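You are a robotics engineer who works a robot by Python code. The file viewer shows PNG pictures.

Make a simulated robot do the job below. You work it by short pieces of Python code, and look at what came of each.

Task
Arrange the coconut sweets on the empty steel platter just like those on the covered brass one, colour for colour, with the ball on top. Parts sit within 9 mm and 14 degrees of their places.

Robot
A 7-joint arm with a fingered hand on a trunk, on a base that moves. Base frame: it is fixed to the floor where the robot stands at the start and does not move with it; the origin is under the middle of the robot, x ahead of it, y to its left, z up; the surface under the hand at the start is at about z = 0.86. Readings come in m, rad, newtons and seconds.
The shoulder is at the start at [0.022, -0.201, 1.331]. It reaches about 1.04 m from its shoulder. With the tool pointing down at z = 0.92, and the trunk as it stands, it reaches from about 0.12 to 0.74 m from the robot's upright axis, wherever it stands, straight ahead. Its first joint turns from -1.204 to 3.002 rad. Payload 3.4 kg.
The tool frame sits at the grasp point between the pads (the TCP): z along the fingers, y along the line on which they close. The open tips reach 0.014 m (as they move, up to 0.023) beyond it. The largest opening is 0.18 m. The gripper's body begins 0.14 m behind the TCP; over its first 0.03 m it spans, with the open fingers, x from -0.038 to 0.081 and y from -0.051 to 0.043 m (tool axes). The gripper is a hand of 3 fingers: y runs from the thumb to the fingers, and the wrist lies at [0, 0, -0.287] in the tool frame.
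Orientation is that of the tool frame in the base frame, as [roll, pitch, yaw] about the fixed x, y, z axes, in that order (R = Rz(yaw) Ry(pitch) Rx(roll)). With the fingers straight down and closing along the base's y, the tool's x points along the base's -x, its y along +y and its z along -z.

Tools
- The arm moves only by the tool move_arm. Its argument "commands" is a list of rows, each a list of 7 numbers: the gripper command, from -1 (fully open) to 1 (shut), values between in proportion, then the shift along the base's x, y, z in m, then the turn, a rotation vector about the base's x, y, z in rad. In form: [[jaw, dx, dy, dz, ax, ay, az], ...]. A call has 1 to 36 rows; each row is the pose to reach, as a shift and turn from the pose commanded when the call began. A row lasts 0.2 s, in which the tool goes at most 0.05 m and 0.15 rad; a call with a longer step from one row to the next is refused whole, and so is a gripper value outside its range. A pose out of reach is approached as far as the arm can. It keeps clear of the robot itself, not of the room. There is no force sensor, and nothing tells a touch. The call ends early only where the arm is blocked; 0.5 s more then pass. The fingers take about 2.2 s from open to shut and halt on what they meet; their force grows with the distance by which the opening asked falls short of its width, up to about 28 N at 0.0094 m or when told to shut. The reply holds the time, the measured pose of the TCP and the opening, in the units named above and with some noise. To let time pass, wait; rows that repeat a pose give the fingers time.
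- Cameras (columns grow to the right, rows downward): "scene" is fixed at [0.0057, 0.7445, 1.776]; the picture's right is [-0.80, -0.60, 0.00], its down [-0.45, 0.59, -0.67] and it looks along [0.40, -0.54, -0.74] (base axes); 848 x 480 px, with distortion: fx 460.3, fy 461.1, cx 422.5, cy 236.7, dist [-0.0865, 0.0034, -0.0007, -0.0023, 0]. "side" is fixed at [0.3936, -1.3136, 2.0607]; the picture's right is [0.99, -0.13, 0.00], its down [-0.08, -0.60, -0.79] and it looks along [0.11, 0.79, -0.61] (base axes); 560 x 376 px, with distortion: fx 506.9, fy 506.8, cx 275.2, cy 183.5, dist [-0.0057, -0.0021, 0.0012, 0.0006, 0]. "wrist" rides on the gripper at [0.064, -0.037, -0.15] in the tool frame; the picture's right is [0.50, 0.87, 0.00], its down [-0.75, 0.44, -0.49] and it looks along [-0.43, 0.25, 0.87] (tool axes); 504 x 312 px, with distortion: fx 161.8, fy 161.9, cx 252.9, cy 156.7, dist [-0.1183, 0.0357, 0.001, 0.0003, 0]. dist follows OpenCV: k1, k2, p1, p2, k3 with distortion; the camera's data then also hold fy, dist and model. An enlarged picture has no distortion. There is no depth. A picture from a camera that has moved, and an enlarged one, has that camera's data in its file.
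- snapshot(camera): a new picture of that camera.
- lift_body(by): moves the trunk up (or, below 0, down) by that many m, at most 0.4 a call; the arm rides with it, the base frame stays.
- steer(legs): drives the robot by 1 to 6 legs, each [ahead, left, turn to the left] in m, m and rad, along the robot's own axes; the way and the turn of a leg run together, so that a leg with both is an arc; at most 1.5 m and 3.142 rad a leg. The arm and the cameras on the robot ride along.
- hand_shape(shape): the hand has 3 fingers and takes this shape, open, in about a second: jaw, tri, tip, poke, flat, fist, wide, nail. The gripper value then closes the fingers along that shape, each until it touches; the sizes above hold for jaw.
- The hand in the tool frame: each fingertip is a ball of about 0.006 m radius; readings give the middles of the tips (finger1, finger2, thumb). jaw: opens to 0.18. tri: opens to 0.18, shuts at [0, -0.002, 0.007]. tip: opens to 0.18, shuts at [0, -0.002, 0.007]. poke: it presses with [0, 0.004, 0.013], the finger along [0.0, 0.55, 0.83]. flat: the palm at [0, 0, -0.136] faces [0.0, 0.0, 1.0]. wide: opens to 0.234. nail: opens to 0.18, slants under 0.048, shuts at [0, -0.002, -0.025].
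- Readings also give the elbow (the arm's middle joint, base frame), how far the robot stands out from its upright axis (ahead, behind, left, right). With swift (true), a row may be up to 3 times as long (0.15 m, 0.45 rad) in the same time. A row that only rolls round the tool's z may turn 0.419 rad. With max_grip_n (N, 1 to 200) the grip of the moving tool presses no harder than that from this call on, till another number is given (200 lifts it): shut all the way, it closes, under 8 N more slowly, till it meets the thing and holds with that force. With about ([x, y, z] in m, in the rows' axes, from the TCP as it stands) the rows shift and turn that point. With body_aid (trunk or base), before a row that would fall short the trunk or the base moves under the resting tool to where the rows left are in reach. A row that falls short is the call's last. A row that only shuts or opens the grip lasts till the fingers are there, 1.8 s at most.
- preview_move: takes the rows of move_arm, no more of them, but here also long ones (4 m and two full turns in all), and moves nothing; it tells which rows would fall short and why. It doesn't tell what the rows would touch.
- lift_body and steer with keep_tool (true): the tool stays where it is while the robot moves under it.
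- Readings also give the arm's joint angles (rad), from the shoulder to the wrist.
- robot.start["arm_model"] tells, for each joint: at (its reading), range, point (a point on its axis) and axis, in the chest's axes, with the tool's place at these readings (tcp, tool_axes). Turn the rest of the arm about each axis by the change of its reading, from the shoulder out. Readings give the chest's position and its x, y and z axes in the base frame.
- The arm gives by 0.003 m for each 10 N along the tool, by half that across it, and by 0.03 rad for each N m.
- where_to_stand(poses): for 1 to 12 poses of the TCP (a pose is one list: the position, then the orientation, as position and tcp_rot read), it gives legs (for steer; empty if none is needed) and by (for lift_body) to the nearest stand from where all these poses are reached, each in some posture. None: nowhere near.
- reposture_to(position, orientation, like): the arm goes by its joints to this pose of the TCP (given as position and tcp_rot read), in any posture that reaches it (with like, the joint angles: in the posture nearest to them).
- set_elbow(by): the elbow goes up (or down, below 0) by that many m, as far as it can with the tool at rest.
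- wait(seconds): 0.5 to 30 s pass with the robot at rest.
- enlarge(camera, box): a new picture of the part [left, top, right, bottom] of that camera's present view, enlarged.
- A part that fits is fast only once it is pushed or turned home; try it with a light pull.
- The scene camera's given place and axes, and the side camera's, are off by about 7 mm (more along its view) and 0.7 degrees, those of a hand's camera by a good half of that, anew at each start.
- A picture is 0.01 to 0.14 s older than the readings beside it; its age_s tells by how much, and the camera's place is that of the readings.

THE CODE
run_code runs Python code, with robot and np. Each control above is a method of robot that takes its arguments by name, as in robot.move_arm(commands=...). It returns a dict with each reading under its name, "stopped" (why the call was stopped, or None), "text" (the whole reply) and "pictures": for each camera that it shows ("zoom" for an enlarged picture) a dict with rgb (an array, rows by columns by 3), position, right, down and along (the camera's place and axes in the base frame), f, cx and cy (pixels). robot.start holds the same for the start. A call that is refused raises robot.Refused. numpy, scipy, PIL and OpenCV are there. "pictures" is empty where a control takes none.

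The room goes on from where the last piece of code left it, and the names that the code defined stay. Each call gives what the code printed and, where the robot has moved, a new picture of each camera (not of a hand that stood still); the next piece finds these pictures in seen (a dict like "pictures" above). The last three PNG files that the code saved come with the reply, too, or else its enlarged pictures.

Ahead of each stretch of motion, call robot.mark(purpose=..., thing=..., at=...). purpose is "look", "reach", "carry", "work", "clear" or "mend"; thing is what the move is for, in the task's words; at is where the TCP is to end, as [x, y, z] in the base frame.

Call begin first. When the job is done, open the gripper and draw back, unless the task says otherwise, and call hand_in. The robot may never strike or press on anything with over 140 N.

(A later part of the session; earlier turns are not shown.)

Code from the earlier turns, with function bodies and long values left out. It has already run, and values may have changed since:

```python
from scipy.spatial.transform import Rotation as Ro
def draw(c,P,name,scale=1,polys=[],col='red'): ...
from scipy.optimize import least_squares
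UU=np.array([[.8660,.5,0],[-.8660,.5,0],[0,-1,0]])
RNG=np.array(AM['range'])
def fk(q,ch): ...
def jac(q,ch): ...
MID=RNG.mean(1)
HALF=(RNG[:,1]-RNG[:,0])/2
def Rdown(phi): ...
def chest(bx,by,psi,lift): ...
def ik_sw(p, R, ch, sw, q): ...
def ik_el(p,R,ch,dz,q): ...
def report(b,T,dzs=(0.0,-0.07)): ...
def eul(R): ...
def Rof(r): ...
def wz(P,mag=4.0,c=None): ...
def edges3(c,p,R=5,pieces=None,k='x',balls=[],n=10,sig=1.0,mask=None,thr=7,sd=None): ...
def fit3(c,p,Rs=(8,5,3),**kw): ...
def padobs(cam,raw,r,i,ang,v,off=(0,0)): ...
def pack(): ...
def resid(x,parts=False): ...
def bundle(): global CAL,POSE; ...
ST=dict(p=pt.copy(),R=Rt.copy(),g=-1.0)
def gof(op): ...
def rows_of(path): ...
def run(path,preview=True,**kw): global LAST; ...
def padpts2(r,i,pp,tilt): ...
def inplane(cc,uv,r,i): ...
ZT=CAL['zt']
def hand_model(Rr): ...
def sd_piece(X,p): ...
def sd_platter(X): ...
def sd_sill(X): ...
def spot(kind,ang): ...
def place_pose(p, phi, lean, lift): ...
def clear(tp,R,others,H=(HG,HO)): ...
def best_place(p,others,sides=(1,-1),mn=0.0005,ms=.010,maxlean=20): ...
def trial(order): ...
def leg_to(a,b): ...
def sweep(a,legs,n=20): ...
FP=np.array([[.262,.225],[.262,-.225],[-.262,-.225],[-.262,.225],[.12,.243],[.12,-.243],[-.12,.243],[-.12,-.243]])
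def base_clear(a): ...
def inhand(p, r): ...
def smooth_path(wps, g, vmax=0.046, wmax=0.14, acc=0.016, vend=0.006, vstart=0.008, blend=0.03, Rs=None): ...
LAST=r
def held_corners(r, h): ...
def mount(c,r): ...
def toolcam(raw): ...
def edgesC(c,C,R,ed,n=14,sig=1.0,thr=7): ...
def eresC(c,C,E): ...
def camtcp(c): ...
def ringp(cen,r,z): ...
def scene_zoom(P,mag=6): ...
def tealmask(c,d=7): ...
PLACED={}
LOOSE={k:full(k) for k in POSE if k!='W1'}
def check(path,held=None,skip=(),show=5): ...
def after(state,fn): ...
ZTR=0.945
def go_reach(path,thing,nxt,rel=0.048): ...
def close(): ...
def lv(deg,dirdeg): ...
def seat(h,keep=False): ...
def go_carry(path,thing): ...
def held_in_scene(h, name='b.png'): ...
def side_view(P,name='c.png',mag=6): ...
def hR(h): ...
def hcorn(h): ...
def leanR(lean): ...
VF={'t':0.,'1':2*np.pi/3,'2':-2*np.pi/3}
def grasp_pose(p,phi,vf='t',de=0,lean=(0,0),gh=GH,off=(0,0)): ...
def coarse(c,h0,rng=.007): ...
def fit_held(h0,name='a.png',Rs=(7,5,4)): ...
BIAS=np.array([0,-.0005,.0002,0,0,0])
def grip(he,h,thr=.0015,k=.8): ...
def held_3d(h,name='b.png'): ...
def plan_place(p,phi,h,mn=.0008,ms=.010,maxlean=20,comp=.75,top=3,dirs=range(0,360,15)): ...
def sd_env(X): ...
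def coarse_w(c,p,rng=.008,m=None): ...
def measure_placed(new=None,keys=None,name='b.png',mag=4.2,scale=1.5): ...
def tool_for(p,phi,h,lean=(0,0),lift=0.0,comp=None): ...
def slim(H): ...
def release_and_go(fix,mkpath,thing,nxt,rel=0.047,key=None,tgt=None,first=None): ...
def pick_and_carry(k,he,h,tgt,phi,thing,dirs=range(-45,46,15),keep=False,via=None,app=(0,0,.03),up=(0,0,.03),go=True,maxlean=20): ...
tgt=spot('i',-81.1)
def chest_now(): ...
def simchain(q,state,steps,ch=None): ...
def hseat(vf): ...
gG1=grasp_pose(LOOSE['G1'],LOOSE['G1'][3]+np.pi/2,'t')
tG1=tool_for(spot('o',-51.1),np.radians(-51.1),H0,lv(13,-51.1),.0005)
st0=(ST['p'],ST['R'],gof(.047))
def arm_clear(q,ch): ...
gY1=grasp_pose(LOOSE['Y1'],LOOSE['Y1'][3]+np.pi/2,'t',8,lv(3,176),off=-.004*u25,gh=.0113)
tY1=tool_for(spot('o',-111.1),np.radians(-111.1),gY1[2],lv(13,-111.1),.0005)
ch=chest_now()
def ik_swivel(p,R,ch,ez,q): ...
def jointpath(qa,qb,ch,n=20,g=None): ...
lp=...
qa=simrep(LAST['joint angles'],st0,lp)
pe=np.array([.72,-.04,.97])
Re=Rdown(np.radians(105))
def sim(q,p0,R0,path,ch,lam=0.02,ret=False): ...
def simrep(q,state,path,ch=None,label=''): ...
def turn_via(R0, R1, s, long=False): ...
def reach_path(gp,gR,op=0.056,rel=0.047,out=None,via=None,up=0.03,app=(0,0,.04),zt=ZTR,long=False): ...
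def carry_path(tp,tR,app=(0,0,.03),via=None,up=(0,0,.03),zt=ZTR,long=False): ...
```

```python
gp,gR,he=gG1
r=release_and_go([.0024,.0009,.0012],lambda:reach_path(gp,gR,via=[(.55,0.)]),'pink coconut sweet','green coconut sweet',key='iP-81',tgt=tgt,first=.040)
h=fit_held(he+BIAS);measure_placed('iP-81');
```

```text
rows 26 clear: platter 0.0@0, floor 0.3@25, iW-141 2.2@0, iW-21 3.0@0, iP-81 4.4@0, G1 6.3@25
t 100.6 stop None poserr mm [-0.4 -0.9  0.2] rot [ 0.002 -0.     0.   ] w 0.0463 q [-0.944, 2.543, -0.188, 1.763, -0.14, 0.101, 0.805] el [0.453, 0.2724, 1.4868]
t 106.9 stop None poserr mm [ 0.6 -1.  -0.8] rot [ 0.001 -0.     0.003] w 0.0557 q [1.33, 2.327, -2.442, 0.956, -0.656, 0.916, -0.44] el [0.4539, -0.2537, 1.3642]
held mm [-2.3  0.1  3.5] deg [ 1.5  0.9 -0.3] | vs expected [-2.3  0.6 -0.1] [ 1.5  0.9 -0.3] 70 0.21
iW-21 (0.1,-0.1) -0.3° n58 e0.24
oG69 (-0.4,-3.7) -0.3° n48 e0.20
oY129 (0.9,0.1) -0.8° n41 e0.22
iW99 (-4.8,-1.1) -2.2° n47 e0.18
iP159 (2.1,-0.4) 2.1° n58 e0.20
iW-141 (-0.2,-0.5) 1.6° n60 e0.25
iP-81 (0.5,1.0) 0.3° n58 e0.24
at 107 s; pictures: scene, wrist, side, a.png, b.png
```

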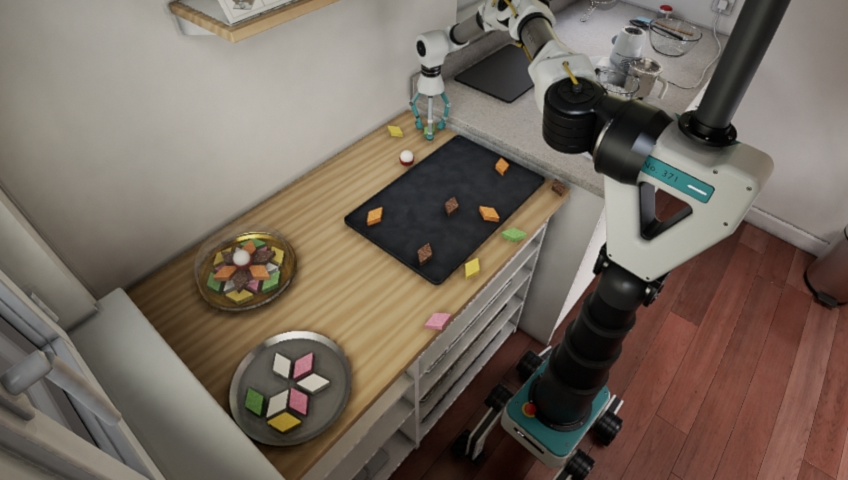

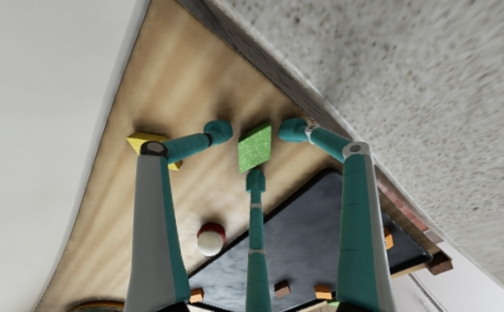

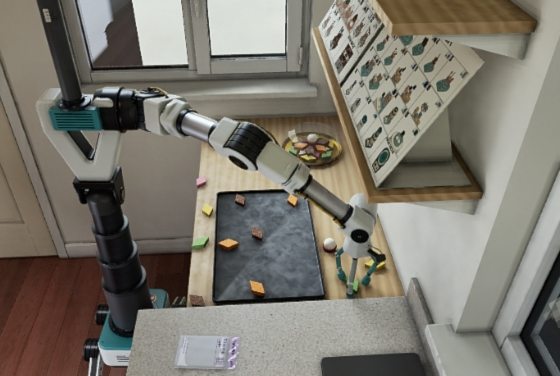

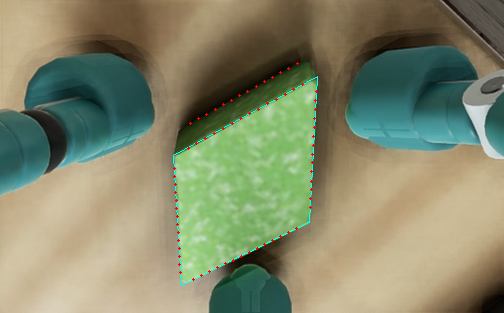

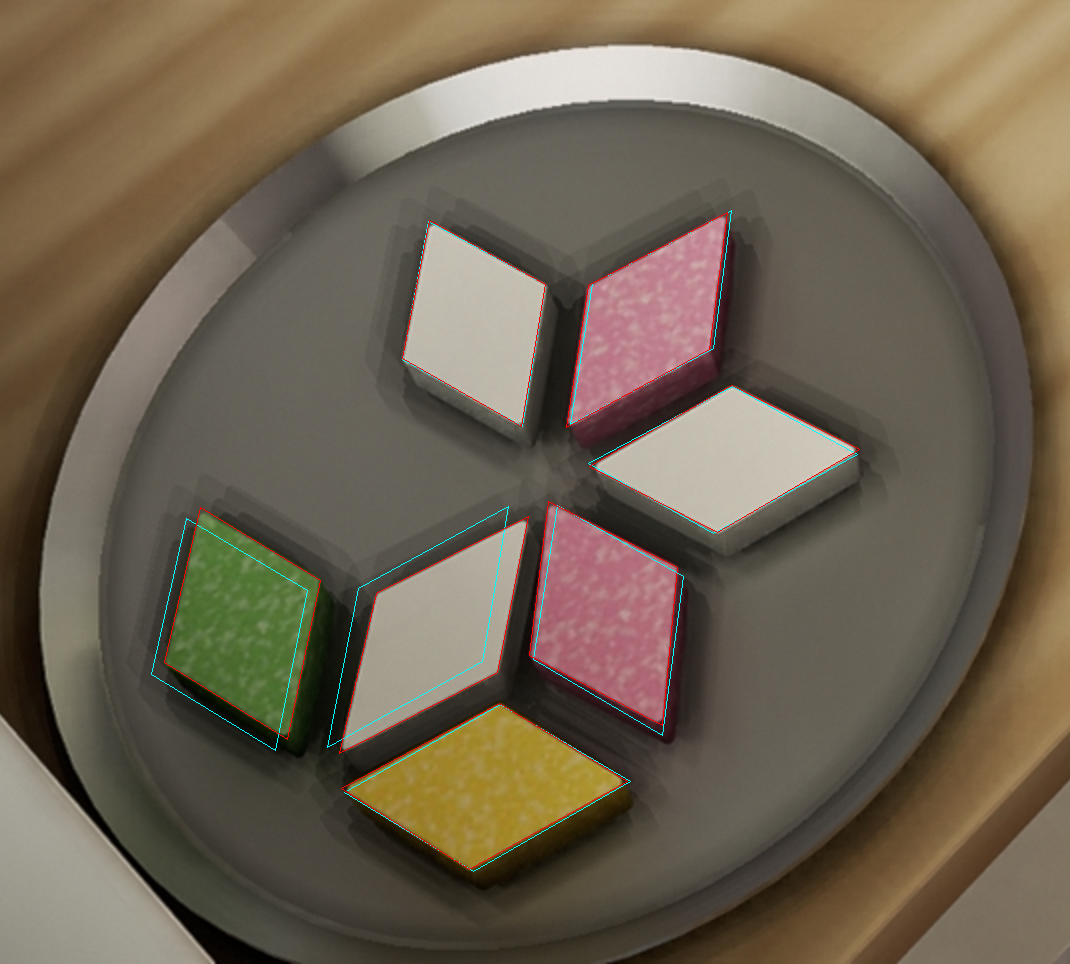

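```python
def pick_and_carry(k,he,h,tgt,phi,thing,dirs=range(-45,46,15),keep=False,via=None,app=(0,0,.03),up=(0,0,.03),go=True,maxlean=20,long=False,thr=.002):
    h=grip(he,h,thr=thr);LOOSE.pop(k);hh=seat(h,keep)
    tp,tR=plan_place(tgt,np.radians(phi),hh,dirs=dirs,top=1,maxlean=maxlean)
    path=carry_path(tp,tR,via=via,app=app,up=up,long=long);b=check(path+[(tp,tR,gof(.046))],held=hh,show=7)
    simrep(LAST['joint angles'],(ST['p'],ST['R']),path)
    bad=[kk for kk,v in b.items() if v[0]<(-.002 if kk in PLACED or kk in('floor','platter') else .001)]
    if bad or not go or abs(h[2]-.0035)>.002: print('not carried',bad);return h,hh,path,None
    go_carry(path,thing);fit_held(h,name='a.png');return h,hh,path,held_3d(hh)
KICK=0.05
tgt=spot('o',-51.1);h,hh,path,x=pick_and_carry('G1',he,h,tgt,-51.1,'green coconut sweet',dirs=range(-15,16,15))
```

```text
t 108.4 stop None poserr mm [ 0.5 -1.  -2. ] rot [ 0.001 -0.     0.003] w 0.0376 q [1.325, 2.325, -2.44, 0.967, -0.658, 0.911, -0.433] el [0.455, -0.2509, 1.3675]
[[0.0214, 0.0143, 0.0075], [-0.0225, 0.0143, 0.0066], [-0.0008, -0.0228, 0.0063]]
held mm [0.1 2.2 2.8] deg [ 2.   0.7 -0.6] | vs expected [ 0.1  2.7 -0.8] [ 2.   0.7 -0.6] 70 0.26
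lean 13 dir 0 lift 0.5 fall 4.7 clr [  0.9   0.5 124.6]
rows 26 clear: platter -0.3@25, iP-81 0.3@24, iW-21 0.4@24, floor 1.5@0, ball 23.5@6, counter 23.6@0, iW-141 35.5@25
 end q [ 0.89  1.21 -1.07  1.32 -1.59  1.2  -0.79] | margins [1.66 0.14 0.14 0.66 1.28 0.75 2.22] min|J6| 0.69 room [0.034 0.094 0.211] dq 0.14 err 0.000 rows 25
t 114.6 stop None poserr mm [-1.1 -1.9  0.7] rot [ 0.003 -0.002 -0.006] w 0.0382 q [0.901, 1.229, -1.101, 1.347, -1.588, 1.18, -0.759] el [0.5611, 0.1138, 1.2462]
[[0.0224, 0.0139, 0.0065], [-0.0204, 0.0128, 0.0065], [-0.0008, -0.0228, 0.0063]]
held mm [0.8 0.9 3.2] deg [ 0.1  0.1 -1.3] | vs expected [ 0.7 -1.3  0.4] [-1.9 -0.6 -0.7] 70 0.24
fixed cams: held off mm [-0.1  0.2  2. ] yaw -1.1 [31, 31] 0.31
at 115 s; pictures: scene, wrist, side, a.png, b.png
```

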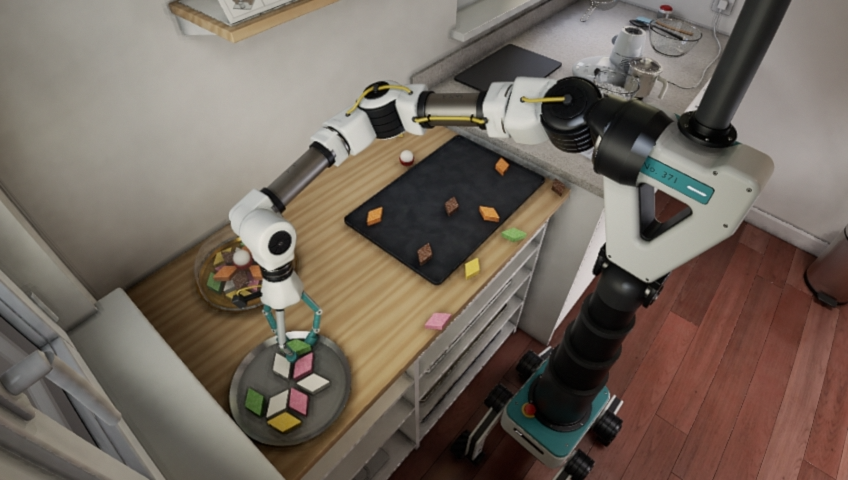

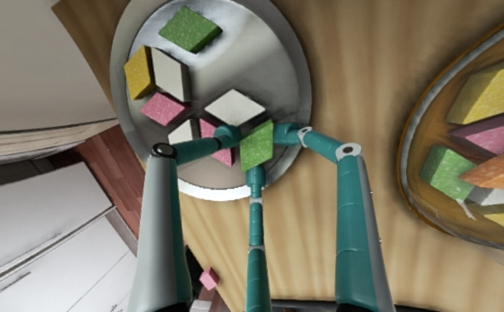

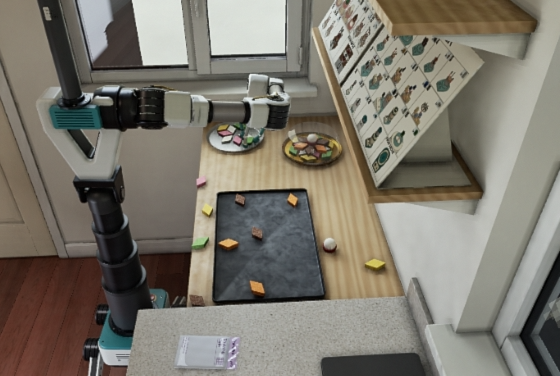

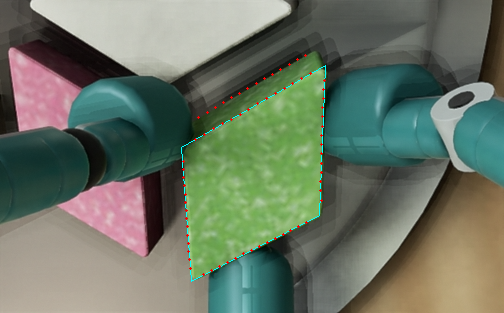

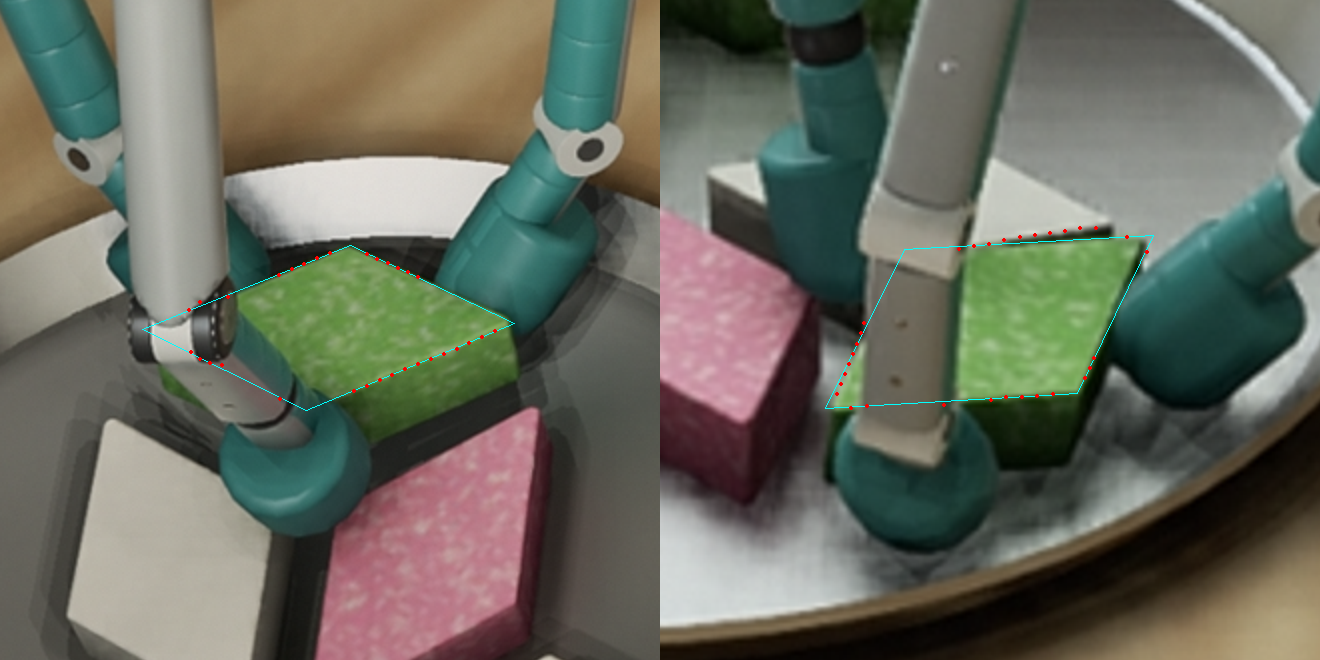

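```python
st0=(ST['p'],ST['R'],gof(.047))
for sg,vf,de,lng in((1,'t',8,True),(-1,'2',-8,False)):
    g=grasp_pose(LOOSE['Y1'],LOOSE['Y1'][3]+sg*np.pi/2,vf,de,lv(3,176),off=np.array([-.003,0]),gh=.0113);t_=tool_for(spot('o',-111.1),np.radians(-111.1),g[2],lv(15,-111.1),.0005)
    print(vf,'tips z',(np.array([u*.025+[0,0,.007] for u in UU])@g[1].T+g[0])[:,2]-ZT)
    for via in([(.62,.2)],[(.55,.05)]):
        simchain(LAST['joint angles'],st0,[('Y1',lambda:reach_path(*g[:2],op=.06,app=(-.006,0,.04),long=lng,via=via)),('put',lambda:carry_path(*t_,up=(-.006,0,.03)))])
        after(st0,lambda:check(reach_path(*g[:2],op=.06,app=(-.006,0,.04),long=lng,via=via),show=7))
```

```text
t tips z [0.0101 0.0123 0.0115]
Y1 end q [ 1.39  2.1  -2.54  0.73 -0.52  0.97  1.2 ] | margins [1.57 0.3  0.02 0.7  1.27 0.77 1.76] min|J6| 0.71 room [0.02  0.026 0.212] dq 0.15 err 0.001 rows 33
put end q [ 0.61  1.19 -0.75  1.75 -2.03  1.29  0.55] | margins [1.6  0.24 0.05 0.46 0.83 0.68 1.77] min|J6| 0.49 room [0.03  0.028 0.237] dq 0.18 err 0.001 rows 27
rows 33 clear: floor -1.7@32, platter 1.7@0, iP-81 3.5@0, iW-21 3.6@0, Y1 6.5@32, wall 10.7@32, ball 25.9@25
Y1 end q [ 1.39  2.1  -2.54  0.73 -0.51  0.97  1.2 ] | margins [1.57 0.15 0.02 0.41 1.27 0.77 1.72] min|J6| 0.63 room [0.029 0.026 0.212] dq 0.18 err 0.001 rows 33
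put end q [ 0.61  1.19 -0.75  1.75 -2.04  1.29  0.55] | margins [1.6  0.24 0.05 0.46 0.83 0.68 1.77] min|J6| 0.49 room [0.03  0.028 0.237] dq 0.18 err 0.001 rows 27
rows 33 clear: floor -1.7@32, platter 1.7@0, iP-81 3.5@0, iW-21 3.6@0, Y1 6.5@32, wall 10.7@32, ball 24.3@26
2 tips z [0.0101 0.0115 0.0123]
Y1 end q [ 1.37  2.1  -2.54  0.75 -0.5   0.95  0.44] | margins [1.59 0.27 0.03 0.64 1.27 0.79 2.25] min|J6| 0.63 room [0.025 0.028 0.212] dq 0.16 err 0.001 rows 28
put end q [-0.95  2.54 -0.01  1.7  -1.11  0.32  2.97] | margins [0.2  0.02 0.05 0.4  1.72 1.06 0.03] min|J6| 0.03 room [0.027 0.029 0.209] dq 0.53 err 0.029 rows 25
rows 28 clear: floor -1.7@27, platter 1.7@0, iP-81 3.5@0, iW-21 3.5@0, Y1 7.0@27, wall 13.4@27, ball 22.7@20
Y1 end q [ 1.42  2.12 -2.5   0.73 -0.61  0.98  0.47] | margins [1.55 0.1  0.07 0.35 1.27 0.79 2.25] min|J6| 0.48 room [0.035 0.028 0.212] dq 0.20 err 0.001 rows 28
put end q [-0.95  2.54 -0.01  1.7  -1.11  0.32  2.97] | margins [0.2  0.02 0.09 0.44 1.72 1.03 0.03] min|J6| 0.07 room [0.031 0.03  0.209] dq 0.44 err 0.029 rows 25
rows 28 clear: floor -1.7@27, platter 1.7@0, iP-81 3.5@0, iW-21 3.5@0, Y1 7.0@27, wall 13.4@27, ball 30.7@20
at 115 s; pictures: none, as the robot has not moved
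```

```python
gp,gR,he=grasp_pose(LOOSE['Y1'],LOOSE['Y1'][3]+np.pi/2,'t',8,lv(3,176),off=np.array([-.003,0]),gh=.0115)
r=release_and_go([0,0,0],lambda:reach_path(gp,gR,op=.06,app=(-.006,0,.04),long=True,via=[(.55,.05)]),'green coconut sweet','yellow coconut sweet',key='oG-51',tgt=tgt,first=.0415)
h=fit_held(he+BIAS);measure_placed('oG-51');draw(scene_zoom(gp+[0,0,.1],5),None,'c.png',1);
```

```text
rows 33 clear: floor -1.5@32, oG-51 0.8@0, platter 1.7@0, iP-81 3.5@0, iW-21 3.6@0, Y1 6.6@32
Traceback (most recent call last):
  File "code75", line 3, in <module>
    r=release_and_go([0,0,0],lambda:reach_path(gp,gR,op=.06,app=(-.006,0,.04),long=True,via=[(.55,.05)]),'green coconut sweet','yellow coconut sweet',key='oG-51',tgt=tgt,first=.0415)
  File "code62", line 8, in release_and_go
    if not pv.startswith('every row'): raise RuntimeError(pv)
                                       ^^^^^^^^^^^^^^^^^^^^^^
RuntimeError: would fall short: row 27, 28, 29, 30, 31, 32, 33, 34, 35 (row 27: joint 7 at its end (1 is at the shoulder); short by 0.01 m and 2.007 rad; another posture of the arm reaches the last pose; with body_aid the robot looks for a place from which the rows are in reach)
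fingertips at the last pose, as now bent (base frame): [[0.819, -0.23, 0.871], [0.862, -0.227, 0.874], [0.843, -0.264, 0.872]]
at 115 s; pictures: scene, wrist, side
```

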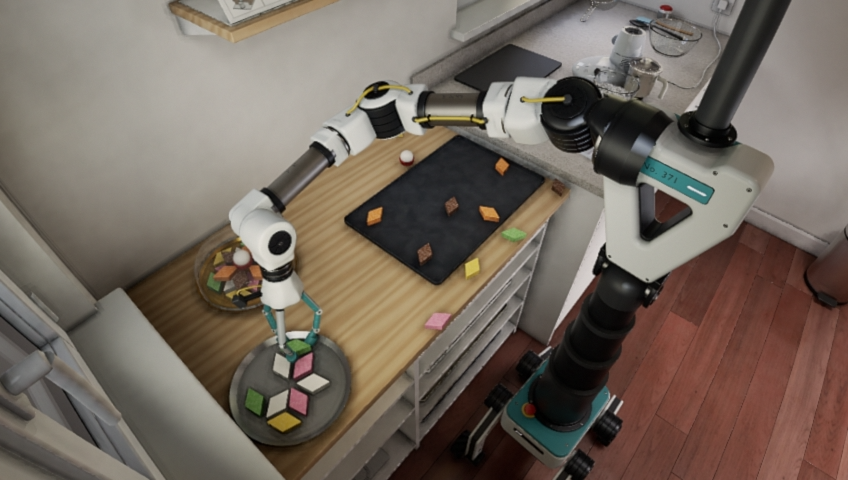

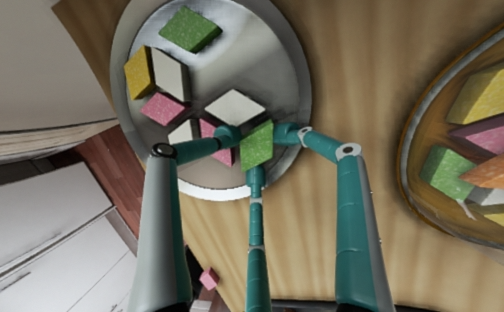

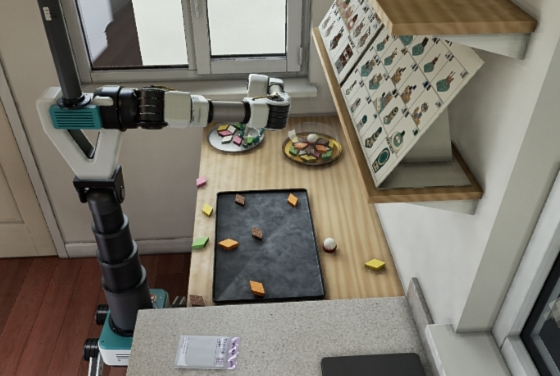

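```python
def rows_of(path):
    out=[];pv=np.zeros(3)
    for p,R,g in path:
        rv=Ro.from_matrix(R@ST['R'].T).as_rotvec();n=np.linalg.norm(rv)
        if n>1e-6:
            alt=rv*(1-2*np.pi/n)
            if np.linalg.norm(alt-pv)<np.linalg.norm(rv-pv): rv=alt
        pv=rv;out.append([float(g),*map(float,p-ST['p']),*map(float,rv)])
    return out
mk=lambda:reach_path(gp,gR,op=.06,app=(-.006,0,.04),long=True,via=[(.55,.05)])
rw=np.array(rows_of(after(st0,mk)));mx=np.linalg.norm(np.diff(rw[:,4:],axis=0),axis=1).max();print(mx)
assert mx<0.15
r=release_and_go([0,0,0],mk,'green coconut sweet','yellow coconut sweet',key='oG-51',tgt=tgt,first=.0415)
h=fit_held(he+BIAS);measure_placed('oG-51');draw(scene_zoom(gp+[0,0,.1],5),None,'c.png',1);
```

```text
0.14620841501910953
rows 33 clear: floor -1.5@32, oG-51 0.8@0, platter 1.7@0, iP-81 3.5@0, iW-21 3.6@0, Y1 6.6@32
t 116.0 stop None poserr mm [-0.9 -1.7  0.2] rot [ 0.003  0.001 -0.006] w 0.0464 q [0.899, 1.229, -1.101, 1.346, -1.588, 1.18, -0.761] el [0.5633, 0.1112, 1.2442]
t 123.0 stop None poserr mm [ 1.4 -0.4  0.6] rot [0.002 0.001 0.002] w 0.0595 q [1.377, 2.121, -2.487, 0.768, -0.56, 0.948, 1.215] el [0.5042, -0.1978, 1.3402]
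held mm [-5.8  1.7  3.8] deg [0.1 3.  7.7] | vs expected [ 0.8  2.9 -0.4] [ 0.4  0.1 -0.3] 70 0.04
iW-21 (0.1,-0.1) -0.3° n59 e0.23
oG69 (-0.4,-3.7) -0.4° n47 e0.20
oY129 (0.9,0.2) -0.8° n41 e0.23
iW99 (-4.7,-1.1) -2.2° n47 e0.04
iP159 (2.1,-0.4) 2.1° n58 e0.22
iW-141 (-0.2,-0.5) 1.6° n60 e0.23
iP-81 (0.6,1.0) 0.4° n59 e0.23
oG-51 (0.9,0.6) -0.4° n60 e0.21
at 123 s; pictures: scene, wrist, side, a.png, b.png, c.png
```

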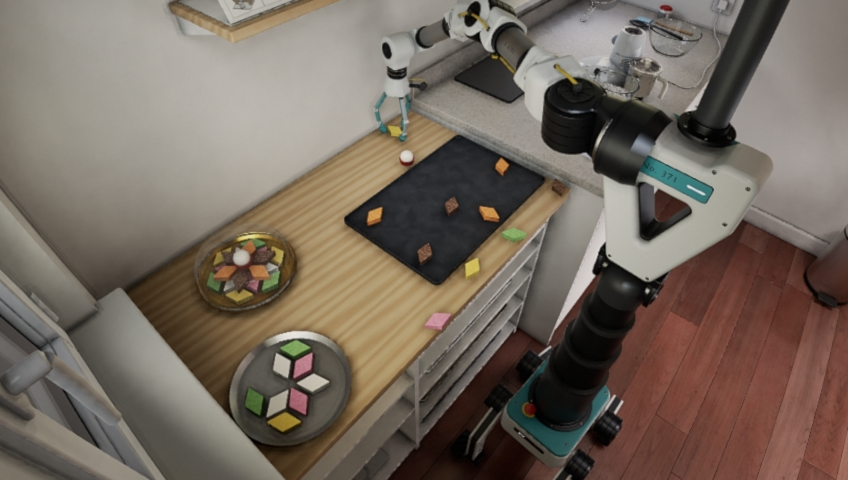

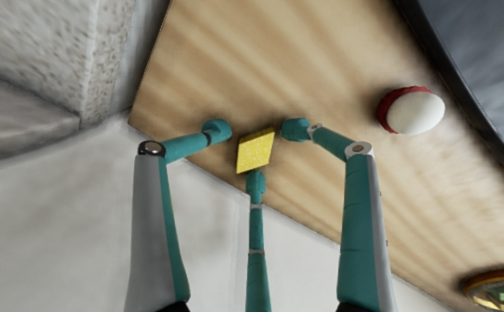

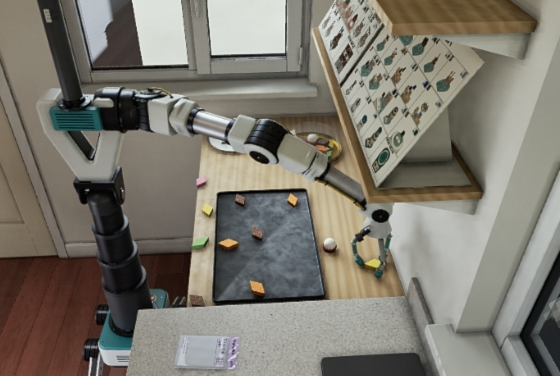

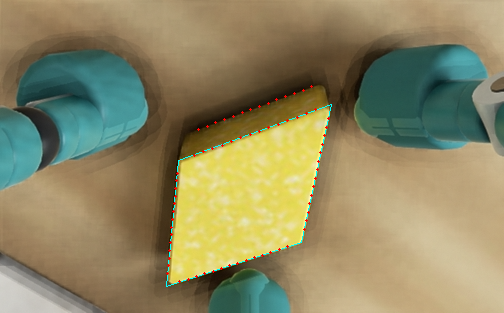

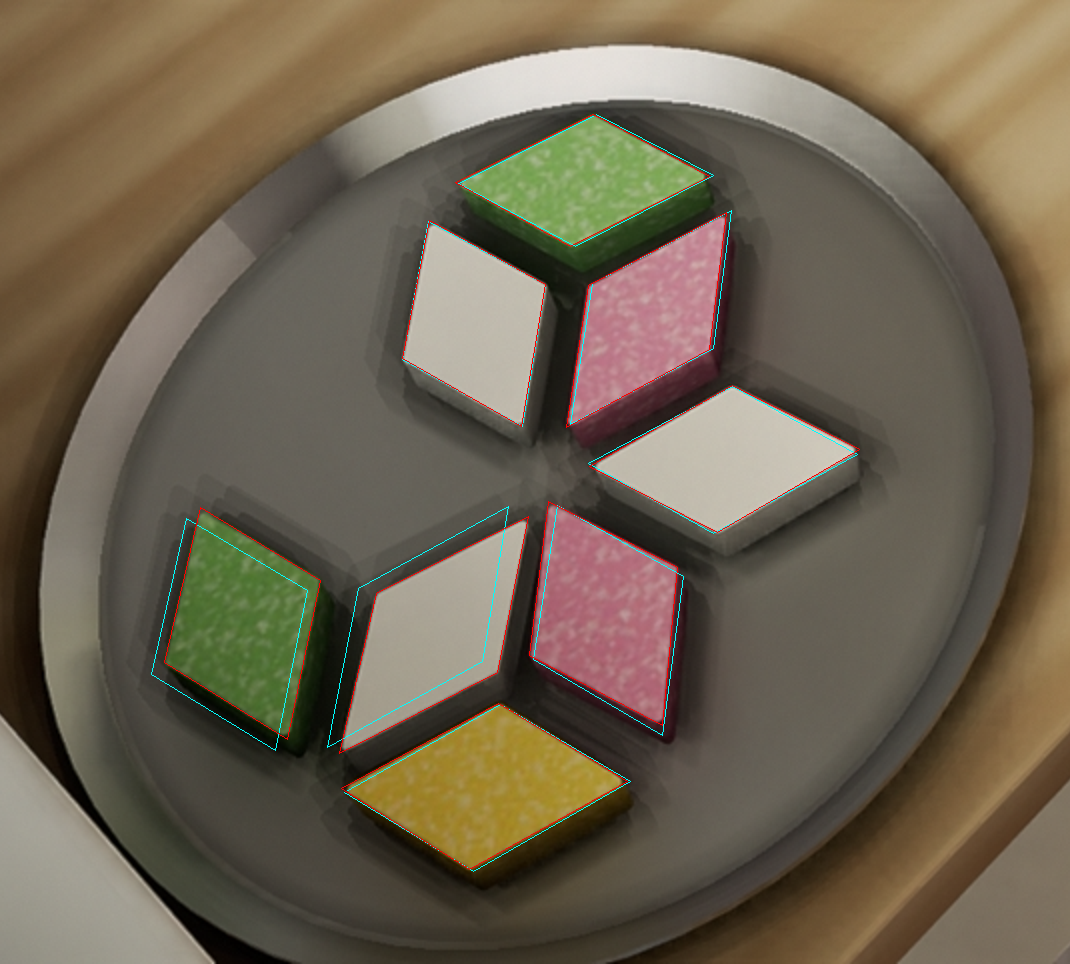

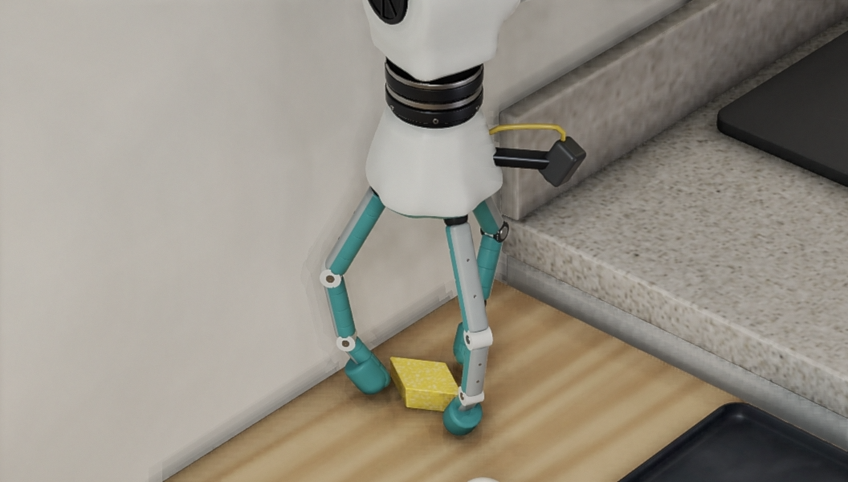

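```python
h=grip(he,h,thr=.002);LOOSE.pop('Y1');hh=seat(h,True)
tgt=spot('o',-111.1);tp,tR=plan_place(tgt,np.radians(-111.1),hh,dirs=range(-15,16,15),top=2)
path=carry_path(tp,tR,up=(-.006,0,.03));b=check(path+[(tp,tR,gof(.046))],held=hh,show=7);simrep(LAST['joint angles'],(ST['p'],ST['R']),path)
print(np.degrees(Ro.from_matrix(tR@ST['R'].T).as_rotvec()));print(robot.preview_move(commands=rows_of(path))['text'])
```

```text
t 125.5 stop None poserr mm [-0.2 -0.2  1.8] rot [ 0.002 -0.003  0.001] w 0.0374 q [1.398, 2.133, -2.459, 0.782, -0.625, 0.942, 1.248] el [0.5029, -0.2011, 1.3411]
[[0.0186, 0.0116, 0.0063], [-0.0206, 0.0125, 0.0066], [-0.0004, -0.0257, 0.0075]]
held mm [-4.  -1.4  3.6] deg [0.2 3.2 3.6] | vs expected [ 2.7 -0.2 -0.6] [ 0.5  0.2 -4.4] 70 0.32
lean 14 dir -15 lift 0.5 fall 4.8 clr [  1.3   0.1 153.1]
lean 13 dir -15 lift 1.0 fall 5.0 clr [  0.9   0.8 151.6]
rows 27 clear: platter -0.7@26, floor 0.0@0, iP-81 0.7@25, iW-141 0.9@25, wall 14.1@0, oG-51 21.4@26, ball 26.1@5
 end q [ 0.72  1.15 -0.86  1.71 -2.04  1.35  0.63] | margins [1.59 0.24 0.13 0.48 0.82 0.61 1.69] min|J6| 0.57 room [0.033 0.035 0.22 ] dq 0.18 err 0.000 rows 26
[ -8.144  -17.0667 158.1275]
every row is in reach
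fingertips at the last pose, as now bent (base frame): [[0.449, 0.485, 0.88], [0.412, 0.495, 0.877], [0.442, 0.525, 0.887]]
at 126 s; pictures: scene, wrist, side, a.png
```

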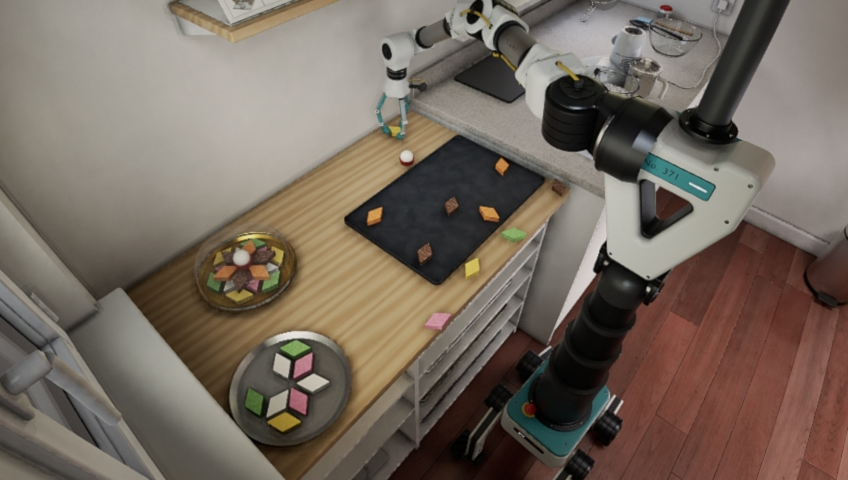

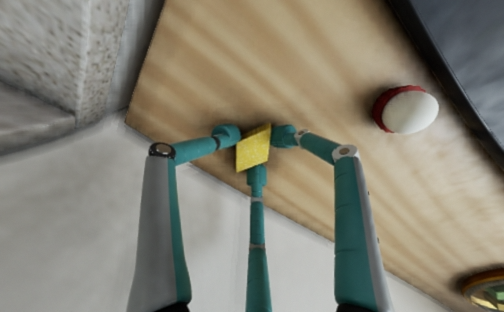

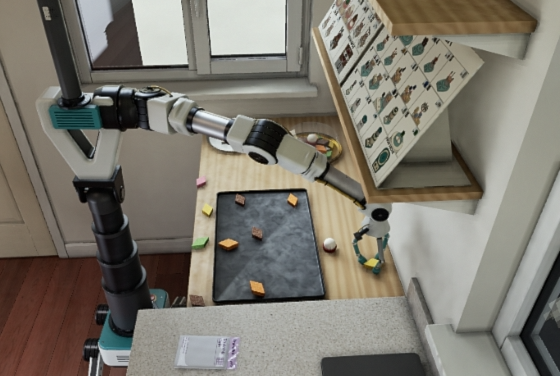

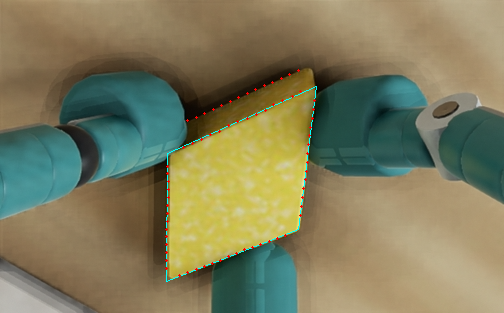

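```python
go_carry(path,'yellow coconut sweet');fit_held(h,name='a.png');x=held_3d(hh)
```

```text
t 132.0 stop None poserr mm [-0.9  0.4 -1.2] rot [ 0.005 -0.005 -0.001] w 0.0364 q [0.757, 1.169, -0.918, 1.742, -2.049, 1.332, 0.67] el [0.5555, 0.1167, 1.2144]
[[0.0186, 0.0116, 0.0063], [-0.0209, 0.0129, 0.0078], [-0.0004, -0.0257, 0.0075]]
held mm [-4.4 -2.3  4.3] deg [-0.6  3.4  2.5] | vs expected [-0.4 -0.9  0.7] [-0.7  0.2 -1.1] 69 0.24
fixed cams: held off mm [-0.2  1.5 -0.4] yaw 0.9 [39, 29] 0.25
at 132 s; pictures: scene, wrist, side, a.png, b.png
```

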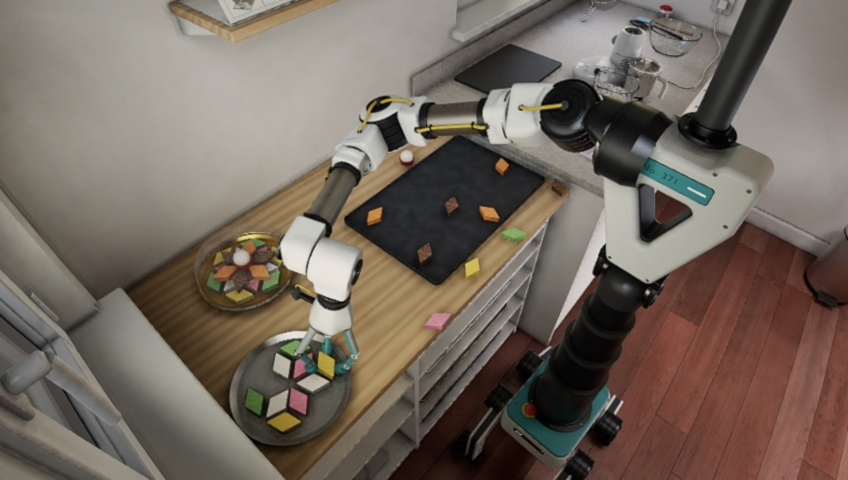

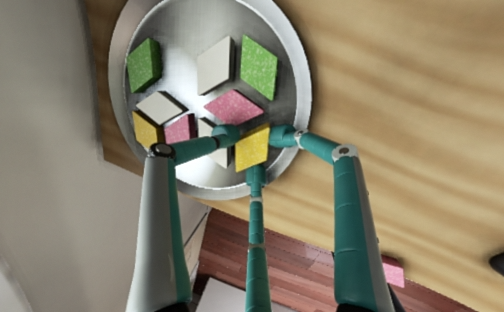

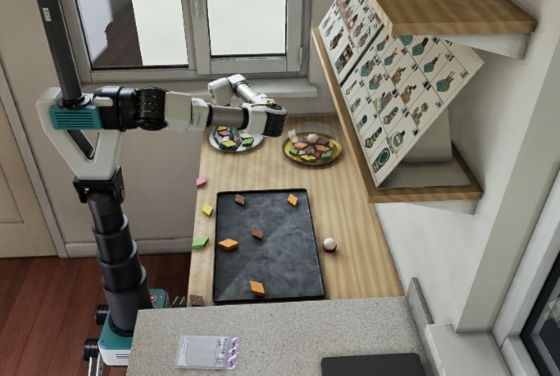

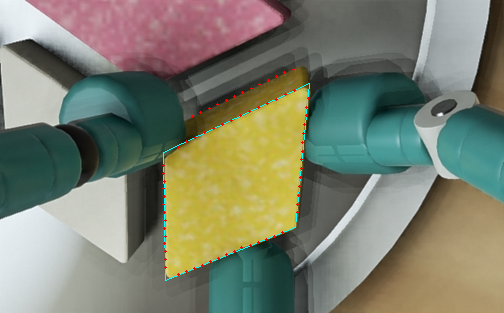

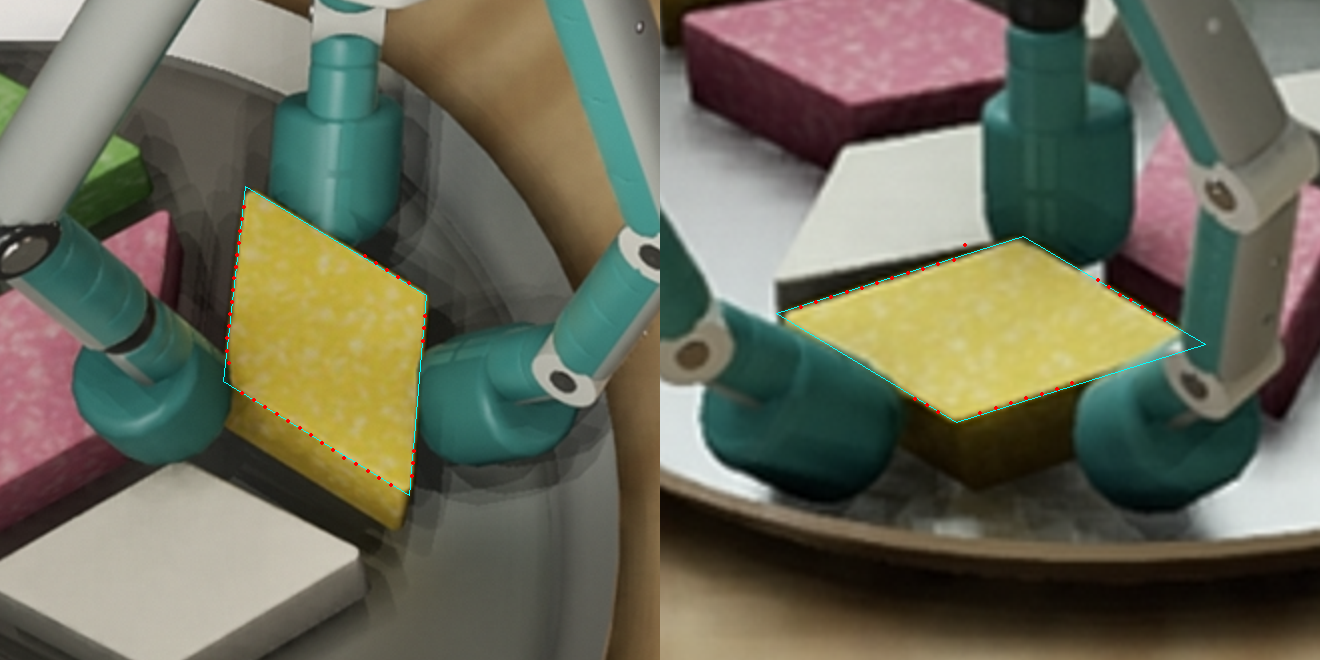

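```python
HM={op:np.r_[slim(hand_model(.006+op/2))[0],hand_model(.006+op/2)[1]] for op in(.038,.048,.052,.056)}
def grasp_clear(k,gp,gR,op):
    out={}
    for o in(op,.038):
        S=HM[o];d=sd_env(S[:,:3]@gR.T+gp)
        for kk,v in d.items():
            if kk=='floor' or(kk==k and o==.038): continue
            out[kk]=min(out.get(kk,1),(v-S[:,3]).min())
    return out
for k in['P3','G3','Y3','O1','O2','O3','B1','B2','B3']:
    for sg in(1,-1):
        phi=LOOSE[k][3]+sg*np.pi/2;best=None
        for op in(.056,.052,.048):
            for de in(0,-5,5,-9,9):
                gp,gR,he=grasp_pose(LOOSE[k],phi,'t',de);c=grasp_clear(k,gp,gR,op);kk=min(c,key=c.get);sc_=min(c[kk],.005)-abs(de)*1e-4-(.056-op)*.05
                if best is None or sc_>best[0]: best=(sc_,op,de,kk,c[kk],c[k])
        print(k,'sg',sg,'phi %.0f'%((np.degrees(phi)+180)%360-180),'op %.3f de %d tightest %s %.1f own %.1f'%(best[1],best[2],best[3],best[4]*1e3,best[5]*1e3))
```

```text
P3 sg 1 phi 152 op 0.056 de 0 tightest P3 6.3 own 6.3
P3 sg -1 phi -28 op 0.056 de 0 tightest P3 6.3 own 6.3
G3 sg 1 phi 122 op 0.056 de 0 tightest G3 6.3 own 6.3
G3 sg -1 phi -58 op 0.048 de -9 tightest tray -0.9 own 2.1
Y3 sg 1 phi -172 op 0.048 de 0 tightest tray -6.3 own 2.8
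Y3 sg -1 phi 8 op 0.048 de -9 tightest tray -3.2 own 2.1
O1 sg 1 phi -145 op 0.048 de 0 tightest tray -4.3 own 2.8
O1 sg -1 phi 35 op 0.056 de -5 tightest tray 5.3 own 5.8
O2 sg 1 phi -96 op 0.052 de 9 tightest tray 2.8 own 3.7
O2 sg -1 phi 84 op 0.056 de -9 tightest tray 3.6 own 5.3
O3 sg 1 phi -176 op 0.056 de 0 tightest tray 6.1 own 6.3
O3 sg -1 phi 4 op 0.056 de 0 tightest O3 6.3 own 6.3
B1 sg 1 phi -137 op 0.052 de 0 tightest counter -11.6 own 4.6
B1 sg -1 phi 43 op 0.052 de -9 tightest counter 2.9 own 3.7
B2 sg 1 phi -157 op 0.056 de 0 tightest B2 6.3 own 6.3
B2 sg -1 phi 23 op 0.056 de 0 tightest B2 6.3 own 6.3
B3 sg 1 phi -162 op 0.056 de 0 tightest B3 6.3 own 6.3
B3 sg -1 phi 18 op 0.056 de -9 tightest tray 4.1 own 5.3
at 132 s; pictures: none, as the robot has not moved
```

```python
import inspect,time
from PIL import Image
a=robot.snapshot(camera='scene')['pictures']['scene'];Image.fromarray(a['rgb']).resize((1696,960),Image.LANCZOS).save('a.png')
b=robot.snapshot(camera='side')['pictures']['side'];Image.fromarray(b['rgb']).resize((1120,752),Image.LANCZOS).save('b.png')
print(FP,RNG,VF,KICK,LAST['text'])
```

```text
[[ 0.262  0.225]
 [ 0.262 -0.225]
 [-0.262 -0.225]
 [-0.262  0.225]
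 [ 0.12   0.243]
 [ 0.12  -0.243]
 [-0.12   0.243]
 [-0.12  -0.243]] [[-1.1519  2.9671]
 [-0.4014  2.5656]
 [-2.5656  2.5656]
 [ 0.0349  2.5133]
 [-2.8623  2.8623]
 [-2.0071  2.0071]
 [-3.002   3.002 ]] {'t': 0.0, '1': 2.0943951023931953, '2': -2.0943951023931953} 0.05 time_s: 132.0
position: [0.4339, 0.5006, 0.8867]
tcp_rot: [-2.907, -0.026, -0.302]
gripper_width: 0.0364
shape: jaw
fingertips: [[0.0186, 0.0116, 0.0063], [-0.0209, 0.0129, 0.0078], [-0.0004, -0.0257, 0.0075]]
joint angles: [0.757, 1.169, -0.918, 1.742, -2.049, 1.332, 0.67]
elbow: [0.5555, 0.1167, 1.2144]
joints allow a turn about the tool's z of: [2.443, -3.665]
trunk travel left (down, up): [-0.437, 0.106]
robot x, y, heading: [-0.0099, 0.0345, 1.439]
stands out: [0.577, 0.281, 0.27, 0.631]
chest position: [0.0004, 0.0409, 1.3282]
chest axes: [[0.1347, 0.9908, -0.009], [-0.9909, 0.1348, 0.0056], [0.0068, 0.0081, 0.9999]]
at 132 s; pictures: a.png, b.png
```

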